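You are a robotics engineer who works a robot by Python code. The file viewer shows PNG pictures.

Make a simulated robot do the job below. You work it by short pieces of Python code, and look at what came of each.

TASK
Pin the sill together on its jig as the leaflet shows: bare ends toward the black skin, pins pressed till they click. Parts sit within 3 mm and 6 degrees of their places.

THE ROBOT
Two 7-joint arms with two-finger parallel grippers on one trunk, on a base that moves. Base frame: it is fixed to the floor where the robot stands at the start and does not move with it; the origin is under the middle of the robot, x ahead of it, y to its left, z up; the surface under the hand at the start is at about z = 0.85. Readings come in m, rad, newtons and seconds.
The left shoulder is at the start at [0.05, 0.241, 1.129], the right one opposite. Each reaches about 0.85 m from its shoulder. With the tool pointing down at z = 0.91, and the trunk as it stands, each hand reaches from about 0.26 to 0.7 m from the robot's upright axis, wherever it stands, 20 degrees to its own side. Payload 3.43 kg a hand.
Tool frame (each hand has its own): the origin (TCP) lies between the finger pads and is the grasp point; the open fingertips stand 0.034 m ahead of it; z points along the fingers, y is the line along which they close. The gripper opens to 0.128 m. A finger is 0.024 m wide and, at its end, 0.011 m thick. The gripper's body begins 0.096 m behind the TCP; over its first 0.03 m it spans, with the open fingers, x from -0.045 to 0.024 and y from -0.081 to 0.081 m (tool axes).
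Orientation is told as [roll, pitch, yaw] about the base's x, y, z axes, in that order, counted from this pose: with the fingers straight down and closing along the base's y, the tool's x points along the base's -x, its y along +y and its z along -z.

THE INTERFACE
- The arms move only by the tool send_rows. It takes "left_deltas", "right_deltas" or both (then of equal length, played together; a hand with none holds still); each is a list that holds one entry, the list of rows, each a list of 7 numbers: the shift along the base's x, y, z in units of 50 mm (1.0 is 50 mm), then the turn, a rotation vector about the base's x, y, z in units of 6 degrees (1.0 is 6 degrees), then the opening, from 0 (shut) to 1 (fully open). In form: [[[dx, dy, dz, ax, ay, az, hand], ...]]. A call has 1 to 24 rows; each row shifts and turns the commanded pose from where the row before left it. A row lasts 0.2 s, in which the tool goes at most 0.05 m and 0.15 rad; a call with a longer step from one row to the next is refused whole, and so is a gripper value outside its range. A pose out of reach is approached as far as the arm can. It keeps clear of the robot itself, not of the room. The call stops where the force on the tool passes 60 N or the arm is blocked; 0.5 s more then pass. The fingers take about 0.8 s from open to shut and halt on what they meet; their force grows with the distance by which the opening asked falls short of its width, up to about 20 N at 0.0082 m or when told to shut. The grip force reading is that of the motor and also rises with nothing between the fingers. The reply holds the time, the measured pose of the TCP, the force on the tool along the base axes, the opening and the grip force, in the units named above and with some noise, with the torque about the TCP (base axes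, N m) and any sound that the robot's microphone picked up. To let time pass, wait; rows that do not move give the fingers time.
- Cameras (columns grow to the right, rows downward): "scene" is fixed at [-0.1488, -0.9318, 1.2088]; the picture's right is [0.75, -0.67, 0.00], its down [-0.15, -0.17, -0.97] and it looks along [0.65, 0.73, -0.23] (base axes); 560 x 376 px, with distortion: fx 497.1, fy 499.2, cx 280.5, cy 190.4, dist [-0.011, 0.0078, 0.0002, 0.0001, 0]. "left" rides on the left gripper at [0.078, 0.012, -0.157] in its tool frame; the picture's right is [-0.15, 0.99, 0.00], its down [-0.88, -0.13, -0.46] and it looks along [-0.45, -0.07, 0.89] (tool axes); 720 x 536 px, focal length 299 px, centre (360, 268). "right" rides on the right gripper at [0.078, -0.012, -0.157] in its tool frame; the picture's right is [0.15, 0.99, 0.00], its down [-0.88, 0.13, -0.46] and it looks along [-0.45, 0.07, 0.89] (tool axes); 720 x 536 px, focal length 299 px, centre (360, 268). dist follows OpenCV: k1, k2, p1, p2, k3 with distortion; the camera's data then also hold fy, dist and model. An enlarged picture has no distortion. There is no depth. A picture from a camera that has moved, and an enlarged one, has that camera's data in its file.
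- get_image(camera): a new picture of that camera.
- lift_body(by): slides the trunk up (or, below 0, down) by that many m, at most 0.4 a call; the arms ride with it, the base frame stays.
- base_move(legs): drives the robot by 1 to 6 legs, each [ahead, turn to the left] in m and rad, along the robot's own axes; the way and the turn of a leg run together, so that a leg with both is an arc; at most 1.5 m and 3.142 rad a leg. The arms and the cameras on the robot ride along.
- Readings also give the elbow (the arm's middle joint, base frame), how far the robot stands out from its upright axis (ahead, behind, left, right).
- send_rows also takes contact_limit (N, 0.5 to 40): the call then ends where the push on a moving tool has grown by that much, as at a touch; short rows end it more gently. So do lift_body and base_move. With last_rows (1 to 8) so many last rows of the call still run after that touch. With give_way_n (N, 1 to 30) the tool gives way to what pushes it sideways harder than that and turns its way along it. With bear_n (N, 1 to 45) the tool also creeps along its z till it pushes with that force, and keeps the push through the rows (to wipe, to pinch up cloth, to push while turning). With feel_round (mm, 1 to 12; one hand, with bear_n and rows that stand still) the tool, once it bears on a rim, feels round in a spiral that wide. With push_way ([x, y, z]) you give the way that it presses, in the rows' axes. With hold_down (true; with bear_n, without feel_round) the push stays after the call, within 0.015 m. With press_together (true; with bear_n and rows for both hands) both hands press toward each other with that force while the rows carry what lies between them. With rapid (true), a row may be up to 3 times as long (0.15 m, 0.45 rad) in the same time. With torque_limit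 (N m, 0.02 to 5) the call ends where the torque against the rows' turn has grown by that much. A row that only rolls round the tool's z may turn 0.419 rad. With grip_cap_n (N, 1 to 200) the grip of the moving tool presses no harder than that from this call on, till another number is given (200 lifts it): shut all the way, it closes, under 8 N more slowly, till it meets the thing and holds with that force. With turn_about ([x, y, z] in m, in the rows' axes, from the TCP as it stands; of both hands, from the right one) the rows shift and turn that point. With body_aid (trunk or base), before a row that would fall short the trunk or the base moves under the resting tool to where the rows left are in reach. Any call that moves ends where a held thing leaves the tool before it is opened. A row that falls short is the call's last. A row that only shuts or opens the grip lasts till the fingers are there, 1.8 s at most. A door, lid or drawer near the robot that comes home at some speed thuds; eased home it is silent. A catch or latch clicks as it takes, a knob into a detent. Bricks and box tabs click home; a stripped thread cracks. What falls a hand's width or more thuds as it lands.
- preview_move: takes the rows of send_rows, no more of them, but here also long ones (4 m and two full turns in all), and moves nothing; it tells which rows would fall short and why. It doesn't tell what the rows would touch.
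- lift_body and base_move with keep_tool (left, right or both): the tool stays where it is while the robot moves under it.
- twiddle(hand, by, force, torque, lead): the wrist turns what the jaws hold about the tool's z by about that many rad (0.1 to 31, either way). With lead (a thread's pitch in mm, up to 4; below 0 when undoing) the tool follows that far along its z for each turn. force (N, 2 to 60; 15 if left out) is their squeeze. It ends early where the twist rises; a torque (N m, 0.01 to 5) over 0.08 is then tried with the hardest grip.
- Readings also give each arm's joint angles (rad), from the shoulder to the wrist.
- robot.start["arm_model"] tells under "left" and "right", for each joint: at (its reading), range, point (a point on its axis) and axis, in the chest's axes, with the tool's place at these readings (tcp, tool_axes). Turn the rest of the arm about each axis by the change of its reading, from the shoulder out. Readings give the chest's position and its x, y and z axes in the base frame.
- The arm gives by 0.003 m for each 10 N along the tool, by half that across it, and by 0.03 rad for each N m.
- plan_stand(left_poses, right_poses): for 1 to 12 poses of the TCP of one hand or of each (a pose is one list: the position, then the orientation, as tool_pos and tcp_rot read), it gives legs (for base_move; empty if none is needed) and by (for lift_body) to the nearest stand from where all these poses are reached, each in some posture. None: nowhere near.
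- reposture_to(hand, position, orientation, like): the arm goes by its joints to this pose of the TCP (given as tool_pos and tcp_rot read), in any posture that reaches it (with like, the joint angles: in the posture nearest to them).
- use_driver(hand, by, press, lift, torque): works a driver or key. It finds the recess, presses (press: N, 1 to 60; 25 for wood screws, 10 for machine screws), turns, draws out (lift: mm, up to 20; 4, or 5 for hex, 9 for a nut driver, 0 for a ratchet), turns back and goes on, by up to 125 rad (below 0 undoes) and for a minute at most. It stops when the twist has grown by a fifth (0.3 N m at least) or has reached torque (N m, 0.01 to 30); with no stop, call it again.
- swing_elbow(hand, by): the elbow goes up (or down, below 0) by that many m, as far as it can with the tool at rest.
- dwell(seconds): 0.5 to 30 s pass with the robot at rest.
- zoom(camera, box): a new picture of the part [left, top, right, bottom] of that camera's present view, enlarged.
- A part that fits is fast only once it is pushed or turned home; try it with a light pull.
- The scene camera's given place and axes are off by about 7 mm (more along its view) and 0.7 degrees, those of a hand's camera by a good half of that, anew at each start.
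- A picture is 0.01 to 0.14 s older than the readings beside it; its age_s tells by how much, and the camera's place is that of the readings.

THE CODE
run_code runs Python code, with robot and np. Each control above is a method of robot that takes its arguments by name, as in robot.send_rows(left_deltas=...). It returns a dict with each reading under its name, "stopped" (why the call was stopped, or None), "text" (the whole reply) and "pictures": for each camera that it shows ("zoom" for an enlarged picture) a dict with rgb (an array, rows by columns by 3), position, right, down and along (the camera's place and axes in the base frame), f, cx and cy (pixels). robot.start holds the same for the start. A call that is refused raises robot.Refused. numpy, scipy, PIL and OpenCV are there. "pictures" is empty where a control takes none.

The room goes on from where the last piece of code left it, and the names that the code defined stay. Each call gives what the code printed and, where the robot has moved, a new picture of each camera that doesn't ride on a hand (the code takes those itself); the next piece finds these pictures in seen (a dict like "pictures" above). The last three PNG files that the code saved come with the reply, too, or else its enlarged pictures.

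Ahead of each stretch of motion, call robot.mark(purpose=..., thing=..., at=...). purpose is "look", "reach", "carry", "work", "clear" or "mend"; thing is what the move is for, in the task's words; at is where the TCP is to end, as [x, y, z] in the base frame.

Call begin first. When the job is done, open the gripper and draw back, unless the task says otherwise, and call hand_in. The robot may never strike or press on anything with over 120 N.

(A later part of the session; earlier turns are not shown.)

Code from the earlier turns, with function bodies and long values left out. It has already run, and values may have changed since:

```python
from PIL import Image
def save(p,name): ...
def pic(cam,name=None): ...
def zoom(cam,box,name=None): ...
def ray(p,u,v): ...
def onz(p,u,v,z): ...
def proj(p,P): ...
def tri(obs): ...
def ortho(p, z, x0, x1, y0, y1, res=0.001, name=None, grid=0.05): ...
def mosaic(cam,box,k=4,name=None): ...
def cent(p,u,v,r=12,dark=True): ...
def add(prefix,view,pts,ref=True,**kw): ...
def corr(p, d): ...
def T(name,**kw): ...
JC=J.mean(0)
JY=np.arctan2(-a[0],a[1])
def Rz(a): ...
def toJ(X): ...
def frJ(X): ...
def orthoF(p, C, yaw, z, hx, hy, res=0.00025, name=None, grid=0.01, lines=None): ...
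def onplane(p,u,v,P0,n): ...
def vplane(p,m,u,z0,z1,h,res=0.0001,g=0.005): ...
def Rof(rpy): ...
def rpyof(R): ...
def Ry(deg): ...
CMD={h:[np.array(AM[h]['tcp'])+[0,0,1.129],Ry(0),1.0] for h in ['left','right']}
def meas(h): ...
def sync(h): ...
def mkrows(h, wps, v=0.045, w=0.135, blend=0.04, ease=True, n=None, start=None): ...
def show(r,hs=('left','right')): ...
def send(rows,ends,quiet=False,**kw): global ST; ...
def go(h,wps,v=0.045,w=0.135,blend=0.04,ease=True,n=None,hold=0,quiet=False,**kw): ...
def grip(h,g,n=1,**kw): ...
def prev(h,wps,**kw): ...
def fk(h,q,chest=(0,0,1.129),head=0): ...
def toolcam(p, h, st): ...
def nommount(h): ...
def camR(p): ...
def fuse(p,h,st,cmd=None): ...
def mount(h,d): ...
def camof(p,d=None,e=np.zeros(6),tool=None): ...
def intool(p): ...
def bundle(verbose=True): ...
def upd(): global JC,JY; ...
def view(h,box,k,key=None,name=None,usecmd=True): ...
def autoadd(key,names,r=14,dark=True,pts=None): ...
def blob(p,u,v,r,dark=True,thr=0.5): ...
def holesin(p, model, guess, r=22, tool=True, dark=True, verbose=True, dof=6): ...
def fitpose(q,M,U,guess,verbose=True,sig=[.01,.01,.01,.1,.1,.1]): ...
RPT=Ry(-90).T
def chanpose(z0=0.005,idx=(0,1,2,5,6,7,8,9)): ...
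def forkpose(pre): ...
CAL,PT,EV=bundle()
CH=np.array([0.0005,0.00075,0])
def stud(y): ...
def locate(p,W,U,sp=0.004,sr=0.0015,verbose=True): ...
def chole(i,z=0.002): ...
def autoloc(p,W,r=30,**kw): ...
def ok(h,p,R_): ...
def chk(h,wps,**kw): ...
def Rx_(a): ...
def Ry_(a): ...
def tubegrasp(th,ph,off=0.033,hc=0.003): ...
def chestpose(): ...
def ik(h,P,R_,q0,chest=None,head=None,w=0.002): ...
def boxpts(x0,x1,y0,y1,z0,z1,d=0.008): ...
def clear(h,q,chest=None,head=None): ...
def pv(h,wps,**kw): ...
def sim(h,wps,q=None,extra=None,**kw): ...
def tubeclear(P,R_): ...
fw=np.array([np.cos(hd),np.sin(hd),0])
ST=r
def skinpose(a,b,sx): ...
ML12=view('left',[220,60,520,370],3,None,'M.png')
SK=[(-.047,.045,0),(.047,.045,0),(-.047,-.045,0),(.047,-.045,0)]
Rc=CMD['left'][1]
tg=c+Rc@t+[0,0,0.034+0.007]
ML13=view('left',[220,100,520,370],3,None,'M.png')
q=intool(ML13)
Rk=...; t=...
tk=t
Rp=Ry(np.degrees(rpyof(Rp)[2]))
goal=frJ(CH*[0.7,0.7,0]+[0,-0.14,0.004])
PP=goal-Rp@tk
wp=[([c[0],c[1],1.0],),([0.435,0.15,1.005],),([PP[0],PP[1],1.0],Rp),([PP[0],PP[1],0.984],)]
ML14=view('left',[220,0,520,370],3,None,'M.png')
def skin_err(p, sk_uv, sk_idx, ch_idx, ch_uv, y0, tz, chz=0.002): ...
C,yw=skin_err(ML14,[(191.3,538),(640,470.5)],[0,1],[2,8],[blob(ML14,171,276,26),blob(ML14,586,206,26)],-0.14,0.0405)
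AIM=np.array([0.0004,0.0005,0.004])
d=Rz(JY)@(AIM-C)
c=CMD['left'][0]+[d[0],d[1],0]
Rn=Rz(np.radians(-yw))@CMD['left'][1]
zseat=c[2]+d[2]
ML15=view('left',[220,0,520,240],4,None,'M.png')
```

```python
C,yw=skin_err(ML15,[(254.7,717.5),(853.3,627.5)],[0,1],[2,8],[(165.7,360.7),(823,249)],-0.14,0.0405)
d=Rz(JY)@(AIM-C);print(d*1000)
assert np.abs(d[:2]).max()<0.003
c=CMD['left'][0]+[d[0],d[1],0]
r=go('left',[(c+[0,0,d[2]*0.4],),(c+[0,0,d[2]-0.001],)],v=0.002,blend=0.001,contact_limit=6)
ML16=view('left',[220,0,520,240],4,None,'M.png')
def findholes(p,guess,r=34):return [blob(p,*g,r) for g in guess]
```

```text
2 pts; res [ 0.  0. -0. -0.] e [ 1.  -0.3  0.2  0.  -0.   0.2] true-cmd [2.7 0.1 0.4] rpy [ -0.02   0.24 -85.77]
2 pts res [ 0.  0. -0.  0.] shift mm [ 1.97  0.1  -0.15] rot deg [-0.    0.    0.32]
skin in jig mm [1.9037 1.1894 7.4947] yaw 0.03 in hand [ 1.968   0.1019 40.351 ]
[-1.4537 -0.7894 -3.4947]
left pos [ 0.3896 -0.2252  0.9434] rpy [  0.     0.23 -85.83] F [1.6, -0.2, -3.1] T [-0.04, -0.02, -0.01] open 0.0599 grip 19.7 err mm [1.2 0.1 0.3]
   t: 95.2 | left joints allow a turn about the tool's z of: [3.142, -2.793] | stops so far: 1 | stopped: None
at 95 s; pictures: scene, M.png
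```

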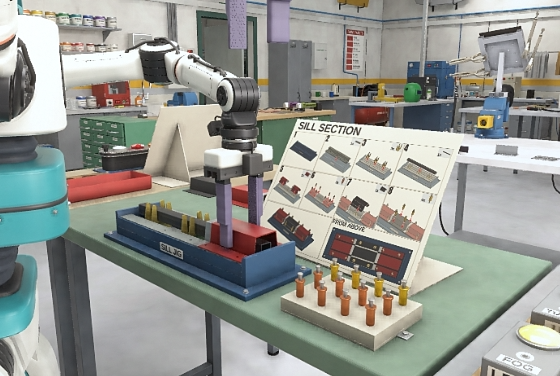

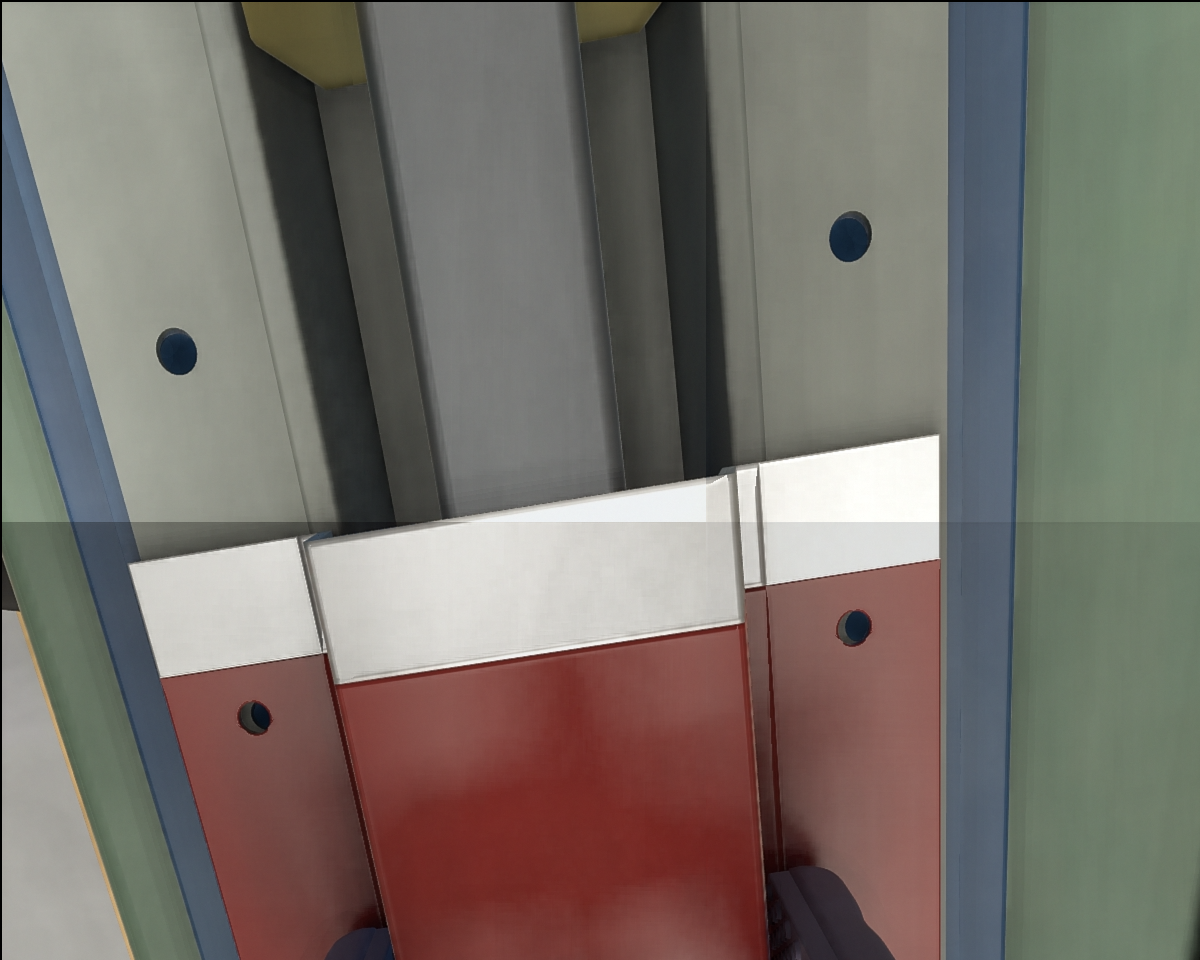

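```python
C,yw=skin_err(ML16,[(254.7,717.5),(853.3,627.5)],[0,1],[2,8],[blob(ML16,176,351,36),blob(ML16,850,236,36)],-0.14,0.0405)
d=Rz(JY)@(AIM-C);print(d*1000,ST['chest position'],ST['chest axes'])
assert np.abs(d[:2]).max()<0.003
r=go('left',[(CMD['left'][0]+[d[0]*0.75,d[1]*0.75,-0.0007],)],n=1,hold=2)
ML16=view('left',[220,0,520,240],4,None,'M.png')
C,yw=skin_err(ML16,[(254.7,717.5),(853.3,627.5)],[0,1],[2,8],[blob(ML16,172,351,36),blob(ML16,845,236,36)],-0.14,0.0405)
```

```text
2 pts; res [ 0.  0.  0. -0.] e [ 0.5  0.1  0.6  0.  -0.   0.2] true-cmd [1.3 0.2 0.9] rpy [  0.02   0.2  -85.79]
2 pts res [ 0.  0. -0.  0.] shift mm [ 1.97  0.1  -0.15] rot deg [-0.    0.    0.32]
skin in jig mm [-1.0138  0.6946  3.5007] yaw 0.02 in hand [ 1.968   0.1019 40.351 ]
[ 1.4237 -0.0987  0.4993] [0.0157, 0.0135, 1.2084] [[0.9499, -0.3126, -0.0003], [0.3126, 0.9499, 0.0], [0.0003, -0.0001, 1.0]]
left pos [ 0.3897 -0.2253  0.9434] rpy [  0.     0.11 -85.83] F [0.5, -0.2, -1.6] T [0.18, -0.23, 0.04] open 0.0599 grip 20.0 err mm [0.2 0.1 1. ]
   t: 95.9 | left_mean force: [-0.13, 0.35, 0.17] | right_mean force: [0.16, -0.21, 0.45] | left joints allow a turn about the tool's z of: [3.142, -2.793] | stops so far: 1 | stopped: None
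2 pts; res [ 0.   0.1 -0.  -0.1] e [ 0.1  0.1  0.9  0.  -0.   0.4] true-cmd [0.3 0.2 1.7] rpy [  0.     0.13 -85.78]
2 pts res [ 0.  0. -0.  0.] shift mm [ 1.97  0.1  -0.15] rot deg [-0.    0.    0.32]
skin in jig mm [-0.9926  0.5448  3.5737] yaw 0.02 in hand [ 1.968   0.1019 40.351 ]
at 96 s; pictures: scene, M.png
```

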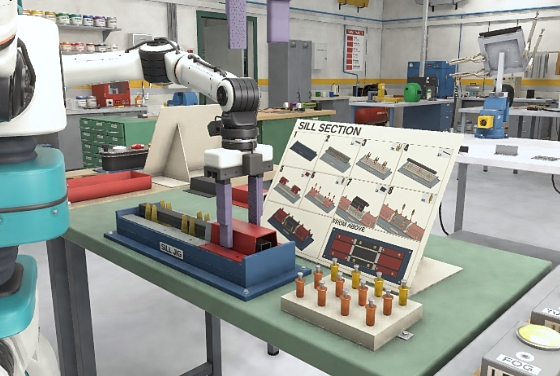

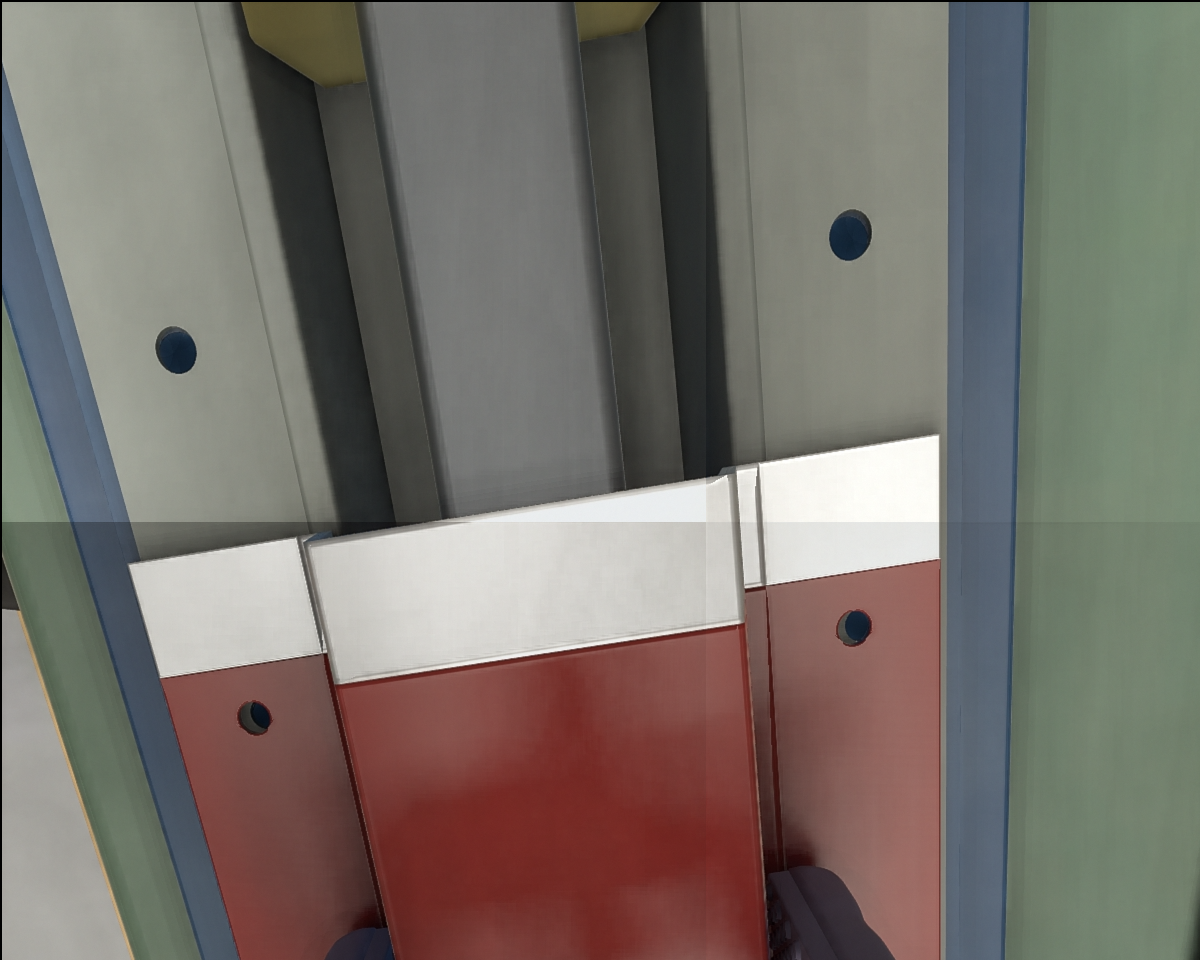

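```python
r=go('left',[(CMD['left'][0]+[0.0012,0.0001,0.0],)],n=1,hold=2)
ML16=view('left',[220,0,520,240],4,None,'M.png')
C,yw=skin_err(ML16,[(254.7,717.5),(853.3,627.5)],[0,1],[2,8],[blob(ML16,172,351,36),blob(ML16,845,236,36)],-0.14,0.0405)
```

```text
left pos [ 0.391  -0.2249  0.9446] rpy [ -0.06   0.23 -85.83] F [-1.1, 0.3, 0.0] T [0.08, 0.05, 0.0] open 0.0599 grip 19.8 err mm [0.3 0.4 2.2]
   t: 96.6 | left_mean force: [-1.36, 0.01, 0.05] | right_mean force: [0.23, -0.14, 0.32] | left joints allow a turn about the tool's z of: [3.142, -2.793] | stops so far: 1 | stopped: None
2 pts; res [-0.  0.  0. -0.] e [-0.  -0.   0.4  0.  -0.   0.1] true-cmd [0.  0.1 1.6] rpy [ -0.07   0.2  -85.83]
2 pts res [ 0.  0. -0.  0.] shift mm [ 1.97  0.1  -0.15] rot deg [-0.    0.    0.32]
skin in jig mm [-0.081   0.5126  3.4854] yaw -0.02 in hand [ 1.968   0.1019 40.351 ]
at 97 s; pictures: scene, M.png
```

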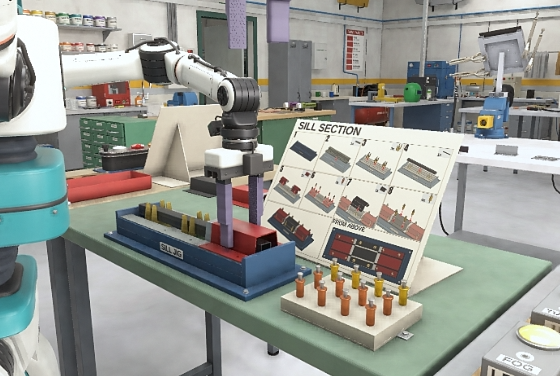

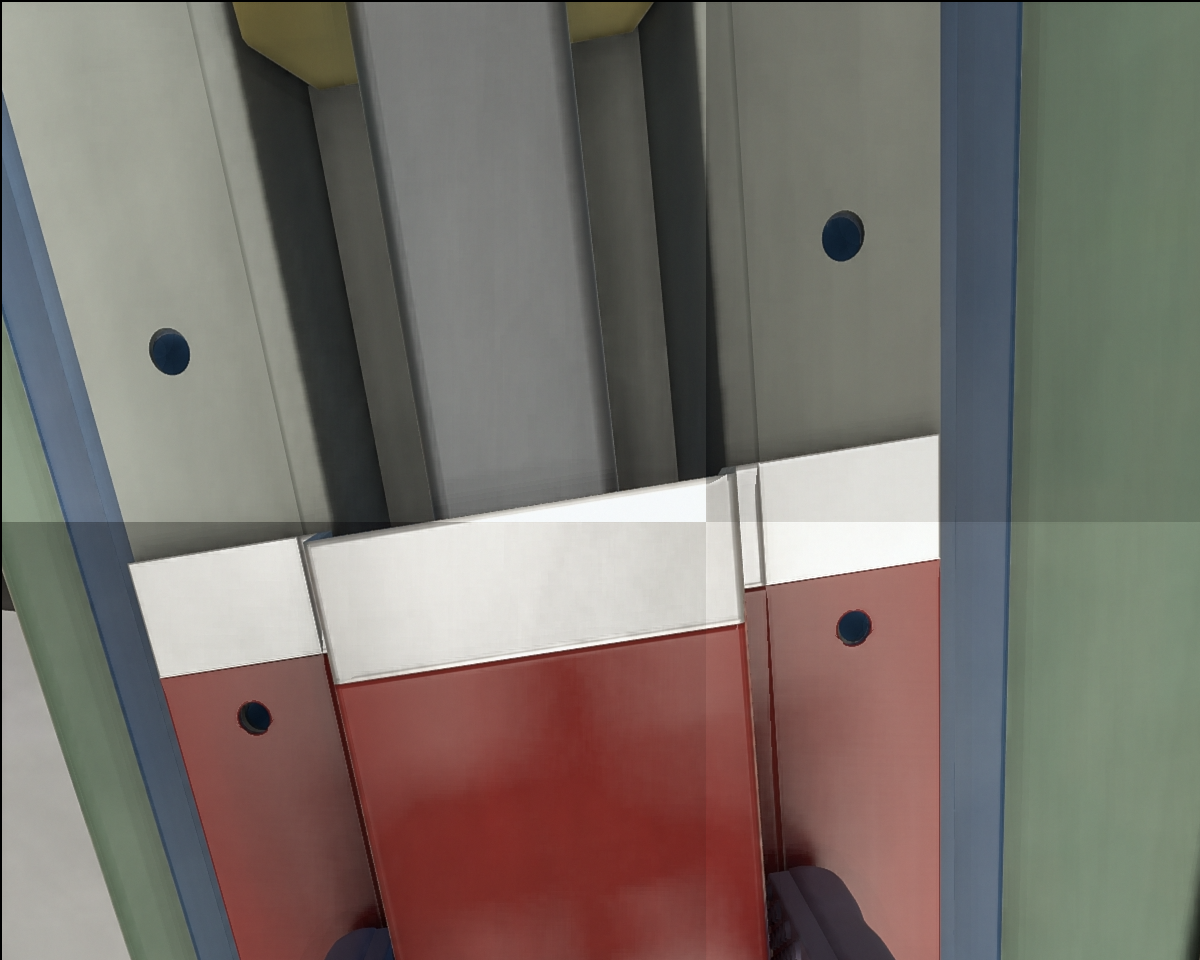

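```python
K2=np.array([0.5*(0.702+0.7958),0.5*(0.1284+0.1344),0.8524]);k2=np.degrees(np.arctan2(0.1344-0.1284,0.7958-0.702));K2=K2+Rz(np.radians(k2))@[0,0.045,0];print(K2,k2)
c=CMD['left'][0];fwd=0.045
h2=np.array([K2[0],K2[1],0.96])-fw*fwd
wp=[([c[0],c[1],1.0],None,0.6),([0.46,0.04,1.005],),([h2[0],h2[1],0.985],Ry(k2-90)),(h2,)]
CMD['left'][2]=0.6
chk('left',wp,blend=0.05)
robot.mark(purpose='clear',thing='first red skin',at=[c[0],c[1],1.0])
r=grip('left',0.6)
robot.mark(purpose='reach',thing='second red skin',at=[K2[0],K2[1],0.892])
r=go('left',wp,blend=0.05)
r=robot.base_move(legs=[[fwd,0.0]]);ST=r;sync('left');sync('right');show(r);print(r['robot x, y, heading'],r['chest position'])
ML17=view('left',[220,60,520,370],3,None,'M.png',usecmd=False)
MS17=mosaic('scene',[170,180,320,300],5,'M2.png')
```

```text
[0.746  0.1763 0.8524] 3.659988891429395
left pos [ 0.3914 -0.2248  0.9446] rpy [ -0.06   0.23 -85.83] F [0.1, -0.1, 0.9] T [0.01, -0.01, -0.01] open 0.0766 grip 0.1 err mm [0.7 0.5 2.2]
   t: 97.8 | left_mean force: [0.3, 0.18, -0.97] | right_mean force: [-0.11, 0.13, -0.07] | left joints allow a turn about the tool's z of: [3.142, -2.793] | stops so far: 1 | stopped: None
left pos [0.7019 0.1912 0.9609] rpy [ -0.11   0.17 -86.46] F [0.0, 0.6, 0.0] T [-0.01, -0.01, 0.02] open 0.0766 grip 0.1 err mm [-1.4  0.8  0.9]
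   t: 101.5 | left joints allow a turn about the tool's z of: [1.92, -4.014] | stops so far: 1 | stopped: None
left pos [0.7449 0.177  0.9607] rpy [  0.     0.17 -86.46] F [0.3, 0.1, 0.3] T [0.04, 0.03, -0.01] open 0.0766 grip 0.0 err mm [0. 0. 0.]
right pos [ 0.3008 -0.4489  1.2835] rpy [  0.     0.   -18.16] F [0.3, -0.6, 1.5] T [-0.01, 0.05, 0.01] open 0.128 grip 0.1 err mm [0. 0. 0.]
   t: 102.7 | stops so far: 1 | stopped: None
[0.0577, -0.0048, -0.321] [0.0587, -0.0016, 1.2134]
at 103 s; pictures: scene, M.png, M2.png
```

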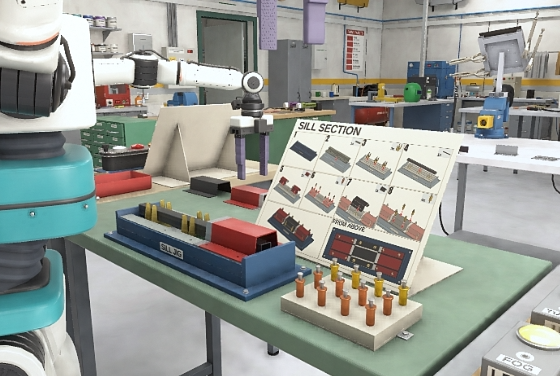

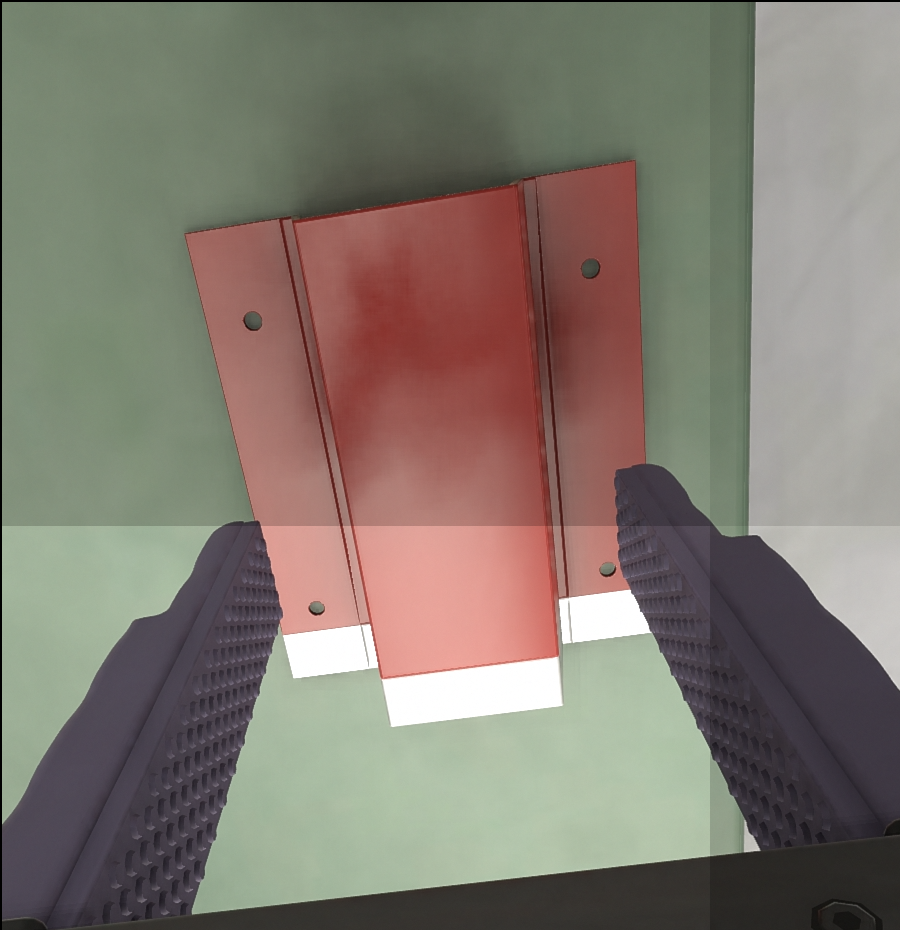

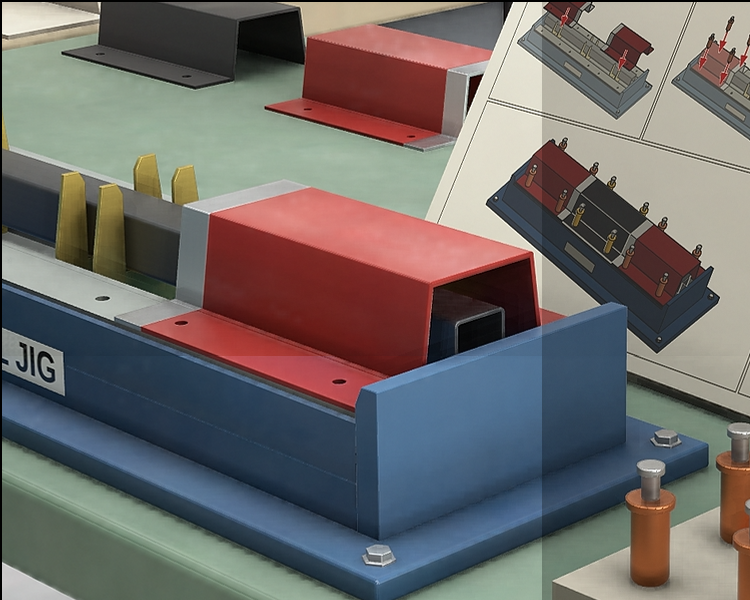

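```python
t,Rk=fitpose(intool(ML17),SK,[(252.7,320.5),(590.3,268.5),(316.5,607.5),(607.5,568.7)],(np.array([0,0,0.108]),RPT),sig=[.01,.01,.01,.004,.004,.1]);print(t*1000)
c=CMD['left'][0];Rc=CMD['left'][1]
tg=c+Rc@t+[0,0,0.034+0.007];print(tg)
chk('left',[(tg,)])
r=go('left',[([tg[0],tg[1],0.925],),(tg,)],v=0.022,blend=0.01)
r=grip('left',0.0)
ML18=view('left',[220,100,520,240],4,None,'M.png')
uv=[blob(ML18,255,322,34),blob(ML18,853,232,34)];print(uv)
```

```text
4 pts res [ 0.   0.2  0.2 -0.2 -0.  -0.  -0.2  0. ] shift mm [-0.77  1.49 -0.14] rot deg [-0.03 -0.05  0.17]
[ -0.7728   1.4889 107.8607]
[0.7464 0.1766 0.8938]
left pos [0.7462 0.1754 0.8931] rpy [  0.     0.17 -86.46] F [-0.5, 1.0, 0.5] T [0.0, 0.02, -0.06] open 0.0766 grip 0.1 err mm [-0.2 -1.2 -0.7]
   t: 104.0 | left joints allow a turn about the tool's z of: [1.92, -4.014] | stops so far: 1 | stopped: None
left pos [0.7462 0.1758 0.893 ] rpy [  0.     0.17 -86.46] F [-1.0, 1.1, 0.2] T [-0.15, -0.13, -0.04] open 0.0593 grip 19.9 err mm [-0.2 -0.8 -0.8]
   t: 105.2 | left_mean force: [-0.16, 0.09, 0.2] | right_mean force: [0.2, -0.07, -0.13] | left joints allow a turn about the tool's z of: [1.92, -4.014] | stops so far: 1 | stopped: None
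[(np.float64(255.41142020497801), np.float64(331.5197657393851)), (np.float64(853.7974504249291), np.float64(240.25920679886684))]
at 105 s; pictures: scene, M.png
```

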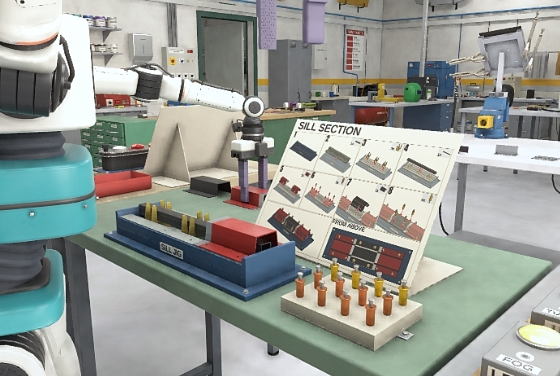

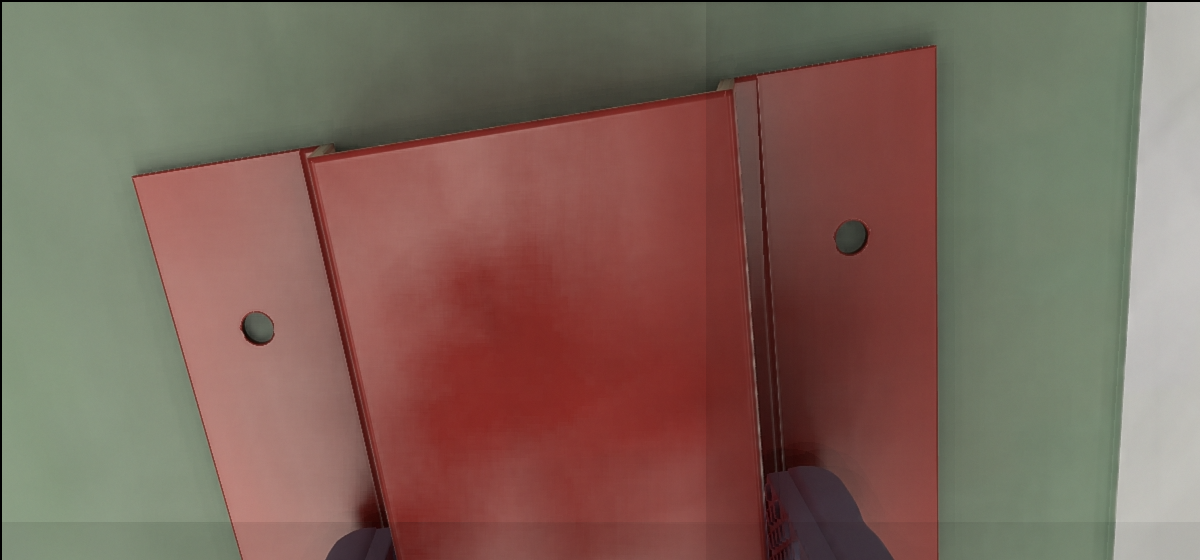

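```python
tk,Rk=fitpose(intool(ML18),SK[:2],[(258,328),(851.5,237)],(np.array([0,0,0.041]),RPT),sig=[.01,.01,.01,.002,.002,.1]);print(tk*1000)
Rp=Rz(JY)@Rk.T;Rp=Ry(np.degrees(rpyof(Rp)[2]))
goal=frJ([0.0003,0.14+0.0003,0.0035]);PP=goal-Rp@tk;print(PP)
c=CMD['left'][0]
wp=[([c[0],c[1],0.96],),([0.50,0.09,1.003],),([PP[0],PP[1],1.0],Rp),([PP[0],PP[1],0.985],)]
chk('left',wp+[(PP-[0,0,0.003],)],blend=0.04)
robot.mark(purpose='carry',thing='second red skin',at=list(PP))
r=go('left',wp,v=0.04,blend=0.04)
ML19=view('left',[200,0,540,240],4,None,'M.png')
MS19=mosaic('scene',[95,160,235,260],5,'M2.png')
MR19=view('right',[480,100,720,290],4,None,'M3.png',usecmd=False)
```

```text
2 pts res [-0.  0.  0. -0.] shift mm [0.33 0.11 0.21] rot deg [-0.   -0.    0.13]
[ 0.331   0.1075 41.208 ]
[0.372  0.0557 0.9449]
left pos [0.3705 0.0557 0.9836] rpy [  0.17  -0.34 -85.77] F [-0.4, -0.1, -3.8] T [0.01, -0.02, 0.0] open 0.0593 grip 20.2 err mm [-1.5 -0.  -1.4]
   t: 108.5 | left joints allow a turn about the tool's z of: [3.316, -2.618] | stops so far: 1 | stopped: None
at 108 s; pictures: scene, M.png, M2.png, M3.png
```

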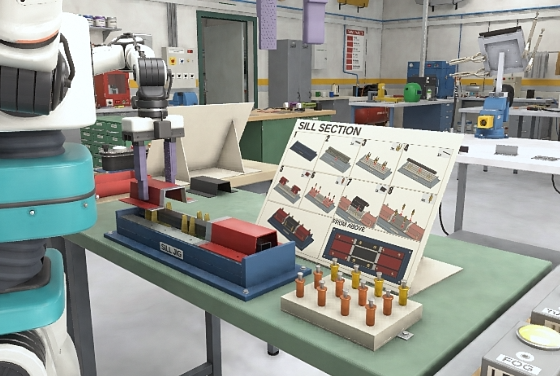

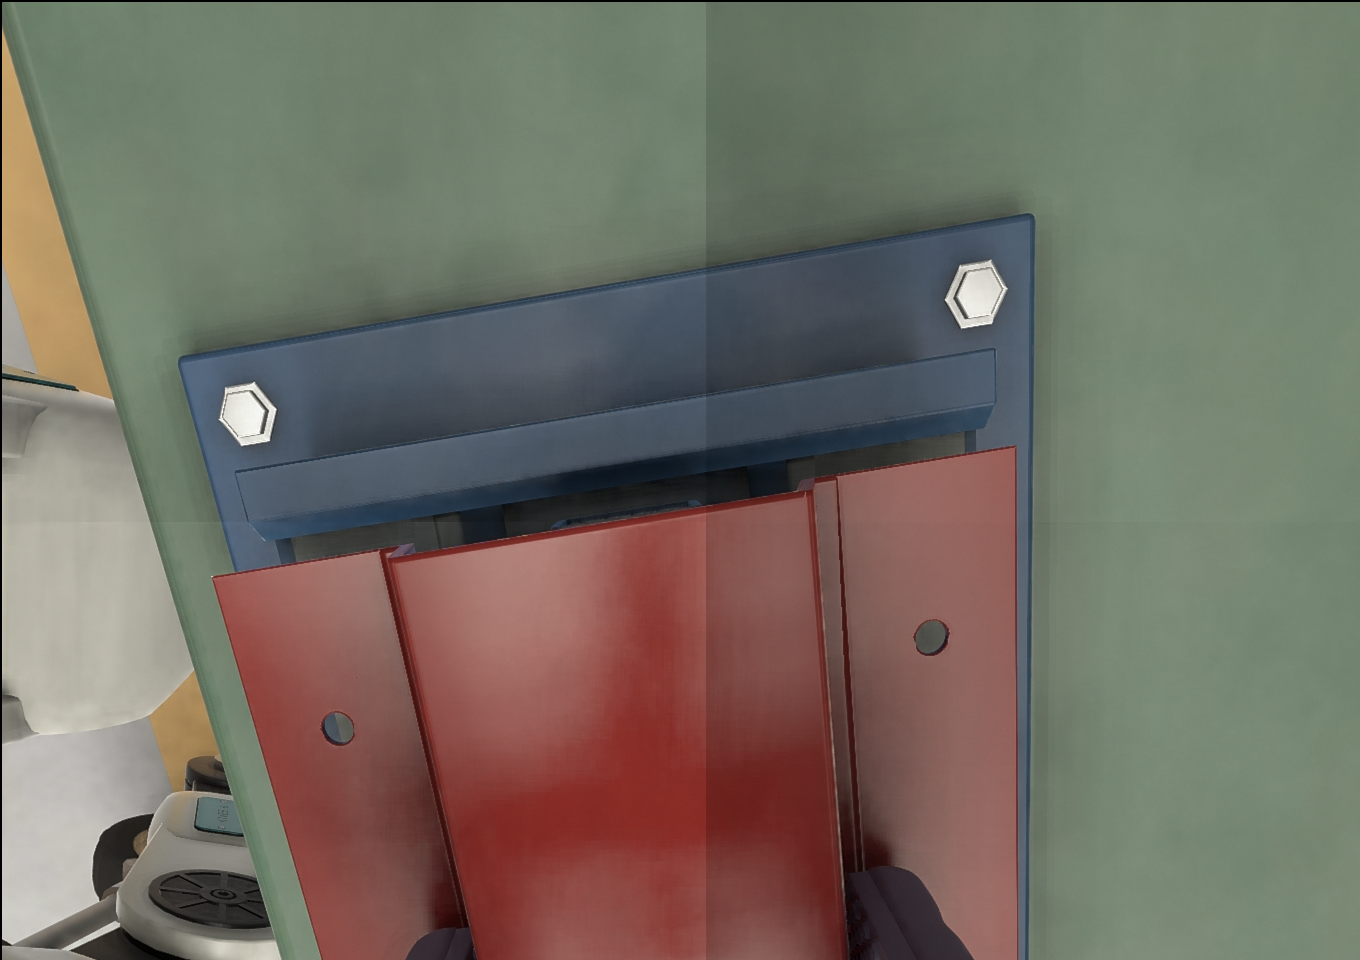

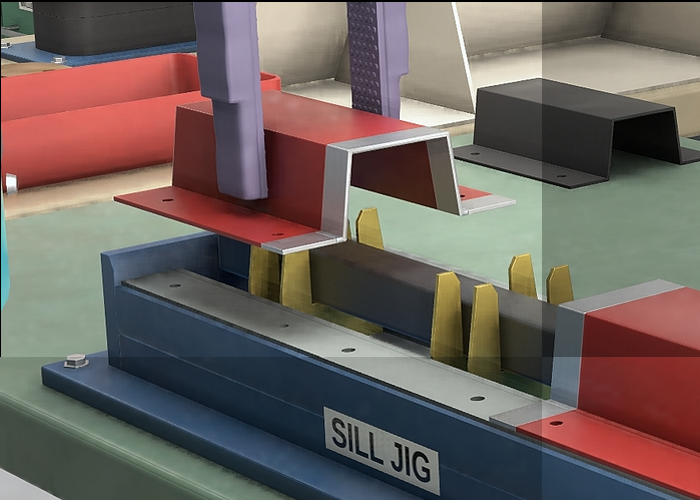

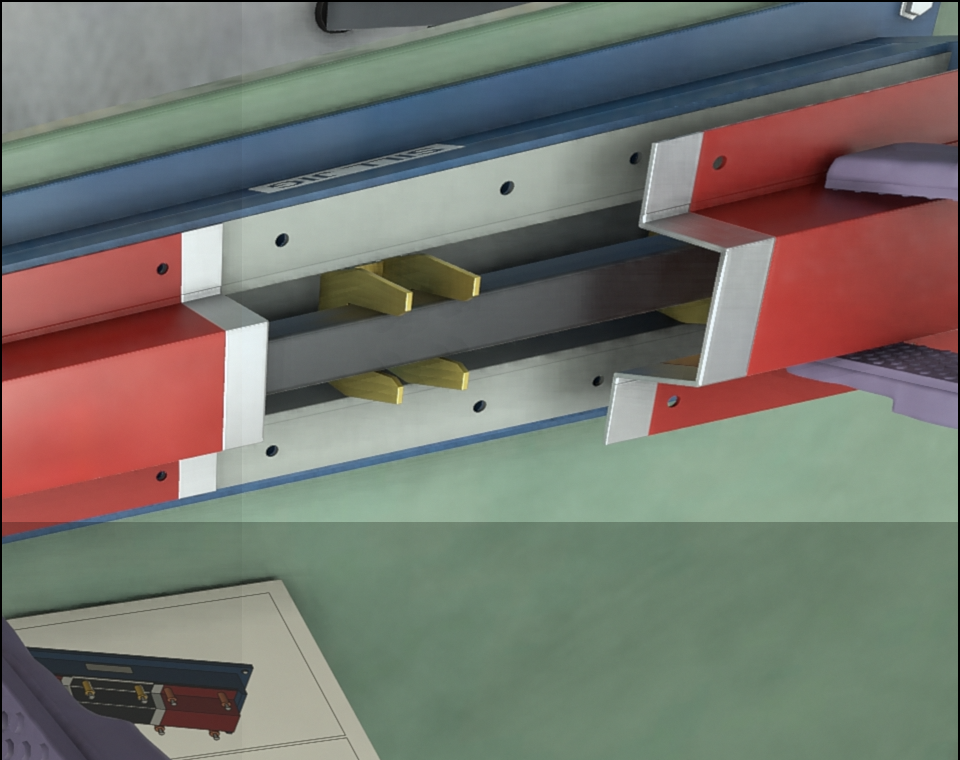

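```python
for i in range(3):print(toJ(PT['jb%d'%i])*1000)
b=np.abs([toJ(PT['jb%d'%i]) for i in range(3)]).mean(0);BOLT=[frJ([-b[0],b[1],-b[2]]),frJ([b[0],b[1],-b[2]])]
def skin_err2(p,sk_uv,b_uv,y0=0.14):
    P,R_=locate(p,BOLT,b_uv,sr=0.0015)
    t,Rk=fitpose(intool(p),SK[:2],sk_uv,(np.array([0,0,0.041]),RPT),sig=[.01,.01,.01,.002,.002,.1])
    C=toJ(P+R_@t)-[0,y0,0];M=Rz(-JY)@R_@Rk;yw=np.degrees(np.arctan2(M[1,0],M[0,0]))
    print('skin in jig mm',C*1000,'yaw',round(yw,2),'in hand',t*1000);return C,yw
C,yw=skin_err2(ML19,[(338,728),(931.5,637)],[(244,411),(980,291)])
Pr,Rr=autoloc(MR19,[chole(i) for i in(2,3,4,8,9,10)],r=14,sr=0.003);Rq=camof(MR19,tool=(Pr,Rr));Sq=camof(MS19)
print(toJ(tri([(Sq,278,234.5),(Rq,719.5,162.5)])[0])*1000,toJ(onz(Rq,672.5,401.5,JC[2]+C[2]))*1000,'right skin',toJ(onz(Rq,162.5,268.5,JC[2]+.0035))*1000,toJ(onz(Rq,161.5,476,JC[2]+.0035))*1000)
Image.new('RGB',(8,8)).save('n.png')
```

```text
[ -73.07   -233.0459  -37.7176]
[  72.7729 -233.1774  -37.6848]
[-72.9902 232.9123 -36.9048]
2 pts; res [ 0.   0.1 -0.  -0.1] e [-1.3 -1.4 -1.1 -0.   0.   0.3] true-cmd [-2.  -1.7 -1.9] rpy [  0.15  -0.31 -85.59]
2 pts res [-0.  0.  0. -0.] shift mm [0.33 0.11 0.21] rot deg [-0.   -0.    0.13]
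skin in jig mm [-1.7412 -1.5065 41.6991] yaw 0.4 in hand [ 0.331   0.1075 41.208 ]
[[281.6, 239.8], [506.6, 187.6], [635.3, 158.2], [271.5, 450.6], [479.1, 406.0], [597.4, 380.5]]
6 pts; res [ 0.1  0.2 -0.   0.1 -0.1 -0.3 -0.  -0.  -0.1 -0.   0.1  0.1] e [-0.8 -0.8  0.3 -0.3 -0.   1.6] true-cmd [-0.5  0.1  0.1] rpy [ -0.01   0.01 -18.17]
[-47.7873  93.3944  43.1596] [46.7878 95.0749 41.6991] right skin [-46.5379 -94.0305   3.5   ] [ 47.7403 -93.9245   3.5   ]
at 108 s; pictures: n.png
```

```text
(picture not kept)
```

```python
AIM2=np.array([0.0,-0.0002,0.0035])
C=np.array([-0.0016,-0.0014,0.042]);d=Rz(JY)@(AIM2-C)
c=CMD['left'][0]+[d[0]*0.8,d[1]*0.8,0];Rn=Rz(np.radians(-0.35))@CMD['left'][1]
r=go('left',[(c-[0,0,0.005],Rn),([c[0],c[1],c[2]+d[2]+0.003],)],v=0.005,blend=0.003,contact_limit=5)
ML20=view('left',[200,0,540,240],4,None,'M.png')
print(proj(camof(ML20),BOLT))
```

```text
left pos [0.3732 0.0575 0.9499] rpy [  0.06  -0.29 -86.34] F [-0.2, -1.3, -3.9] T [-0.01, -0.01, 0.05] open 0.0593 grip 19.7 err mm [-0.1  0.7  0.4]
   t: 110.6 | left joints allow a turn about the tool's z of: [3.316, -2.443] | stops so far: 1 | stopped: None
[[ 172.2282  434.2023]
 [1005.3123  286.9488]]
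at 111 s; pictures: scene, M.png
```

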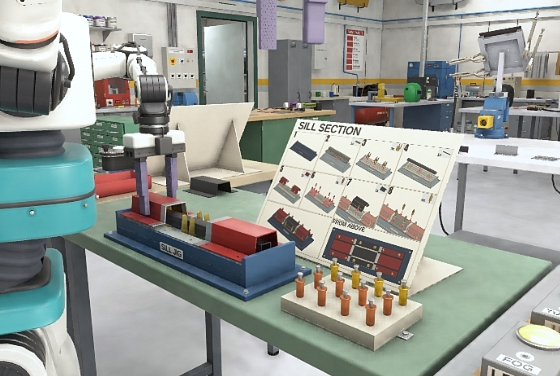

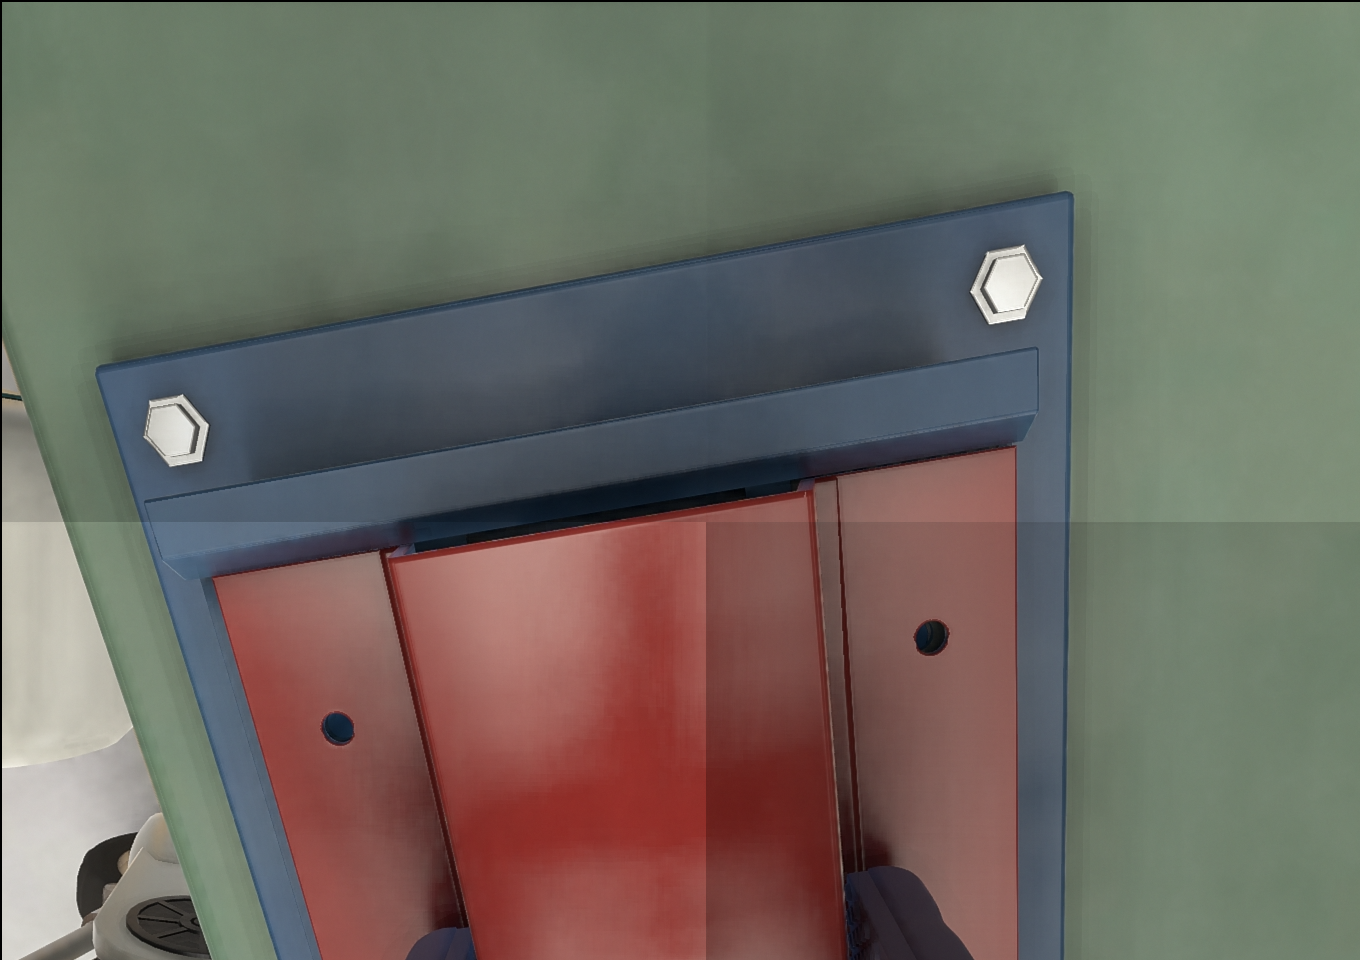

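```python
C,yw=skin_err2(ML20,[(338,728),(931.5,637)],[(171,429),(1011,282)])
AIM2=np.array([0.0003,0.0003,0.0035]);d=Rz(JY)@(AIM2-C);print(d*1000)
assert np.abs(d[:2]).max()<0.003
c=CMD['left'][0]+[d[0]*0.6,d[1]*0.6,0]
r=go('left',[(c+[0,0,d[2]*0.4],Rz(np.radians(-yw*0.6))@CMD['left'][1]),(c+[0,0,d[2]-0.0008],)],v=0.002,blend=0.001,contact_limit=6)
ML21=view('left',[200,0,540,240],4,None,'M.png')
```

```text
2 pts; res [ 0.1  0.3 -0.1 -0.2] e [-0.4 -0.6 -1.5 -0.  -0.1  1.2] true-cmd [-0.4 -0.3 -1.4] rpy [  0.07  -0.25 -86.18]
2 pts res [-0.  0.  0. -0.] shift mm [0.33 0.11 0.21] rot deg [-0.   -0.    0.13]
skin in jig mm [1.1697 0.821  6.7428] yaw -0.19 in hand [ 0.331   0.1075 41.208 ]
[-0.8326 -0.5785 -3.2428]
left pos [0.3731 0.0559 0.9463] rpy [  0.06  -0.17 -86.34] F [-0.6, 0.0, -1.6] T [0.12, -0.08, -0.03] open 0.0593 grip 20.3 err mm [ 0.3 -0.5  0.8]
   t: 111.6 | left joints allow a turn about the tool's z of: [3.316, -2.443] | stops so far: 1 | stopped: None
at 112 s; pictures: scene, M.png
```

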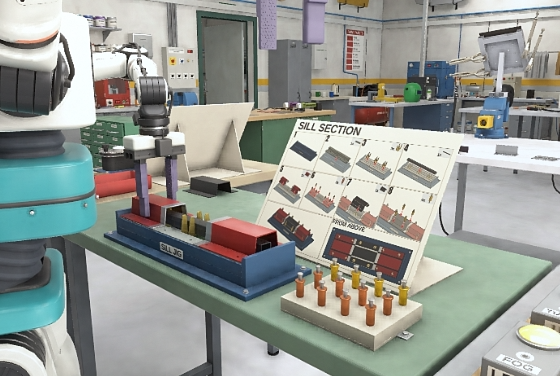

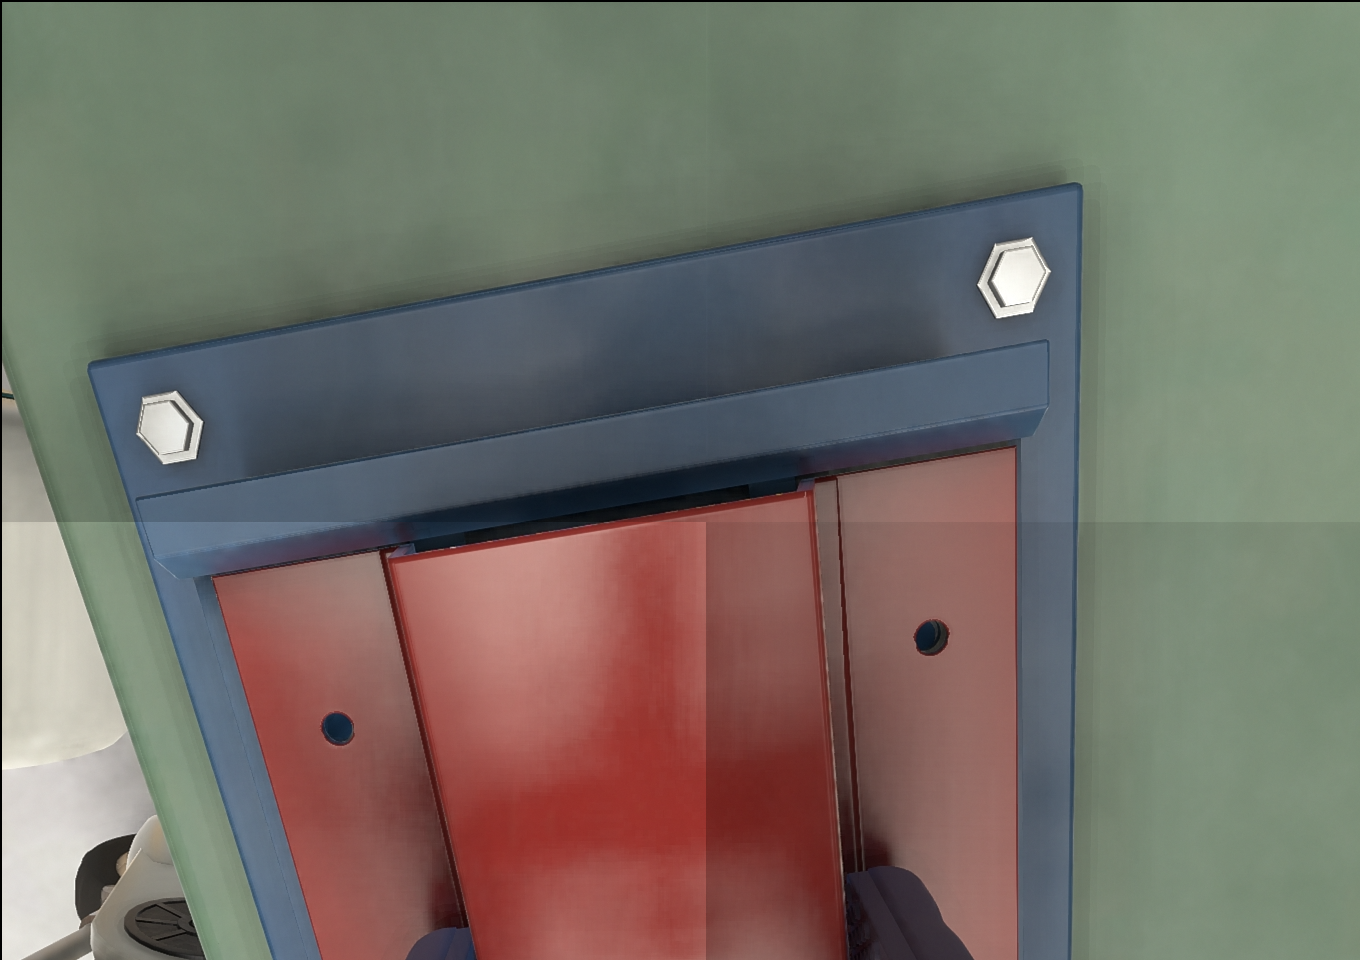

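```python
C,yw=skin_err2(ML21,[(338,728),(931.5,637)],[(164.5,426),(1018.5,274)])
a=zoom('left',[274.5,174.5,294.5,189.5]);b=zoom('left',[423,152,443,167])
Image.fromarray(np.hstack([a['rgb'],b['rgb']]).astype(np.uint8)).resize((900,335)).save('z1.png')
MR21=view('right',[480,100,720,290],4,None,'M3.png',usecmd=False)
```

```text
2 pts; res [-0.  -0.1  0.   0.1] e [-0.5 -0.2 -1.4 -0.   0.  -0.3] true-cmd [-0.3 -0.6 -1. ] rpy [  0.07  -0.19 -86.27]
2 pts res [-0.  0.  0. -0.] shift mm [0.33 0.11 0.21] rot deg [-0.   -0.    0.13]
skin in jig mm [0.7678 0.2337 3.067 ] yaw -0.28 in hand [ 0.331   0.1075 41.208 ]
at 112 s; pictures: z1.png, M3.png
```

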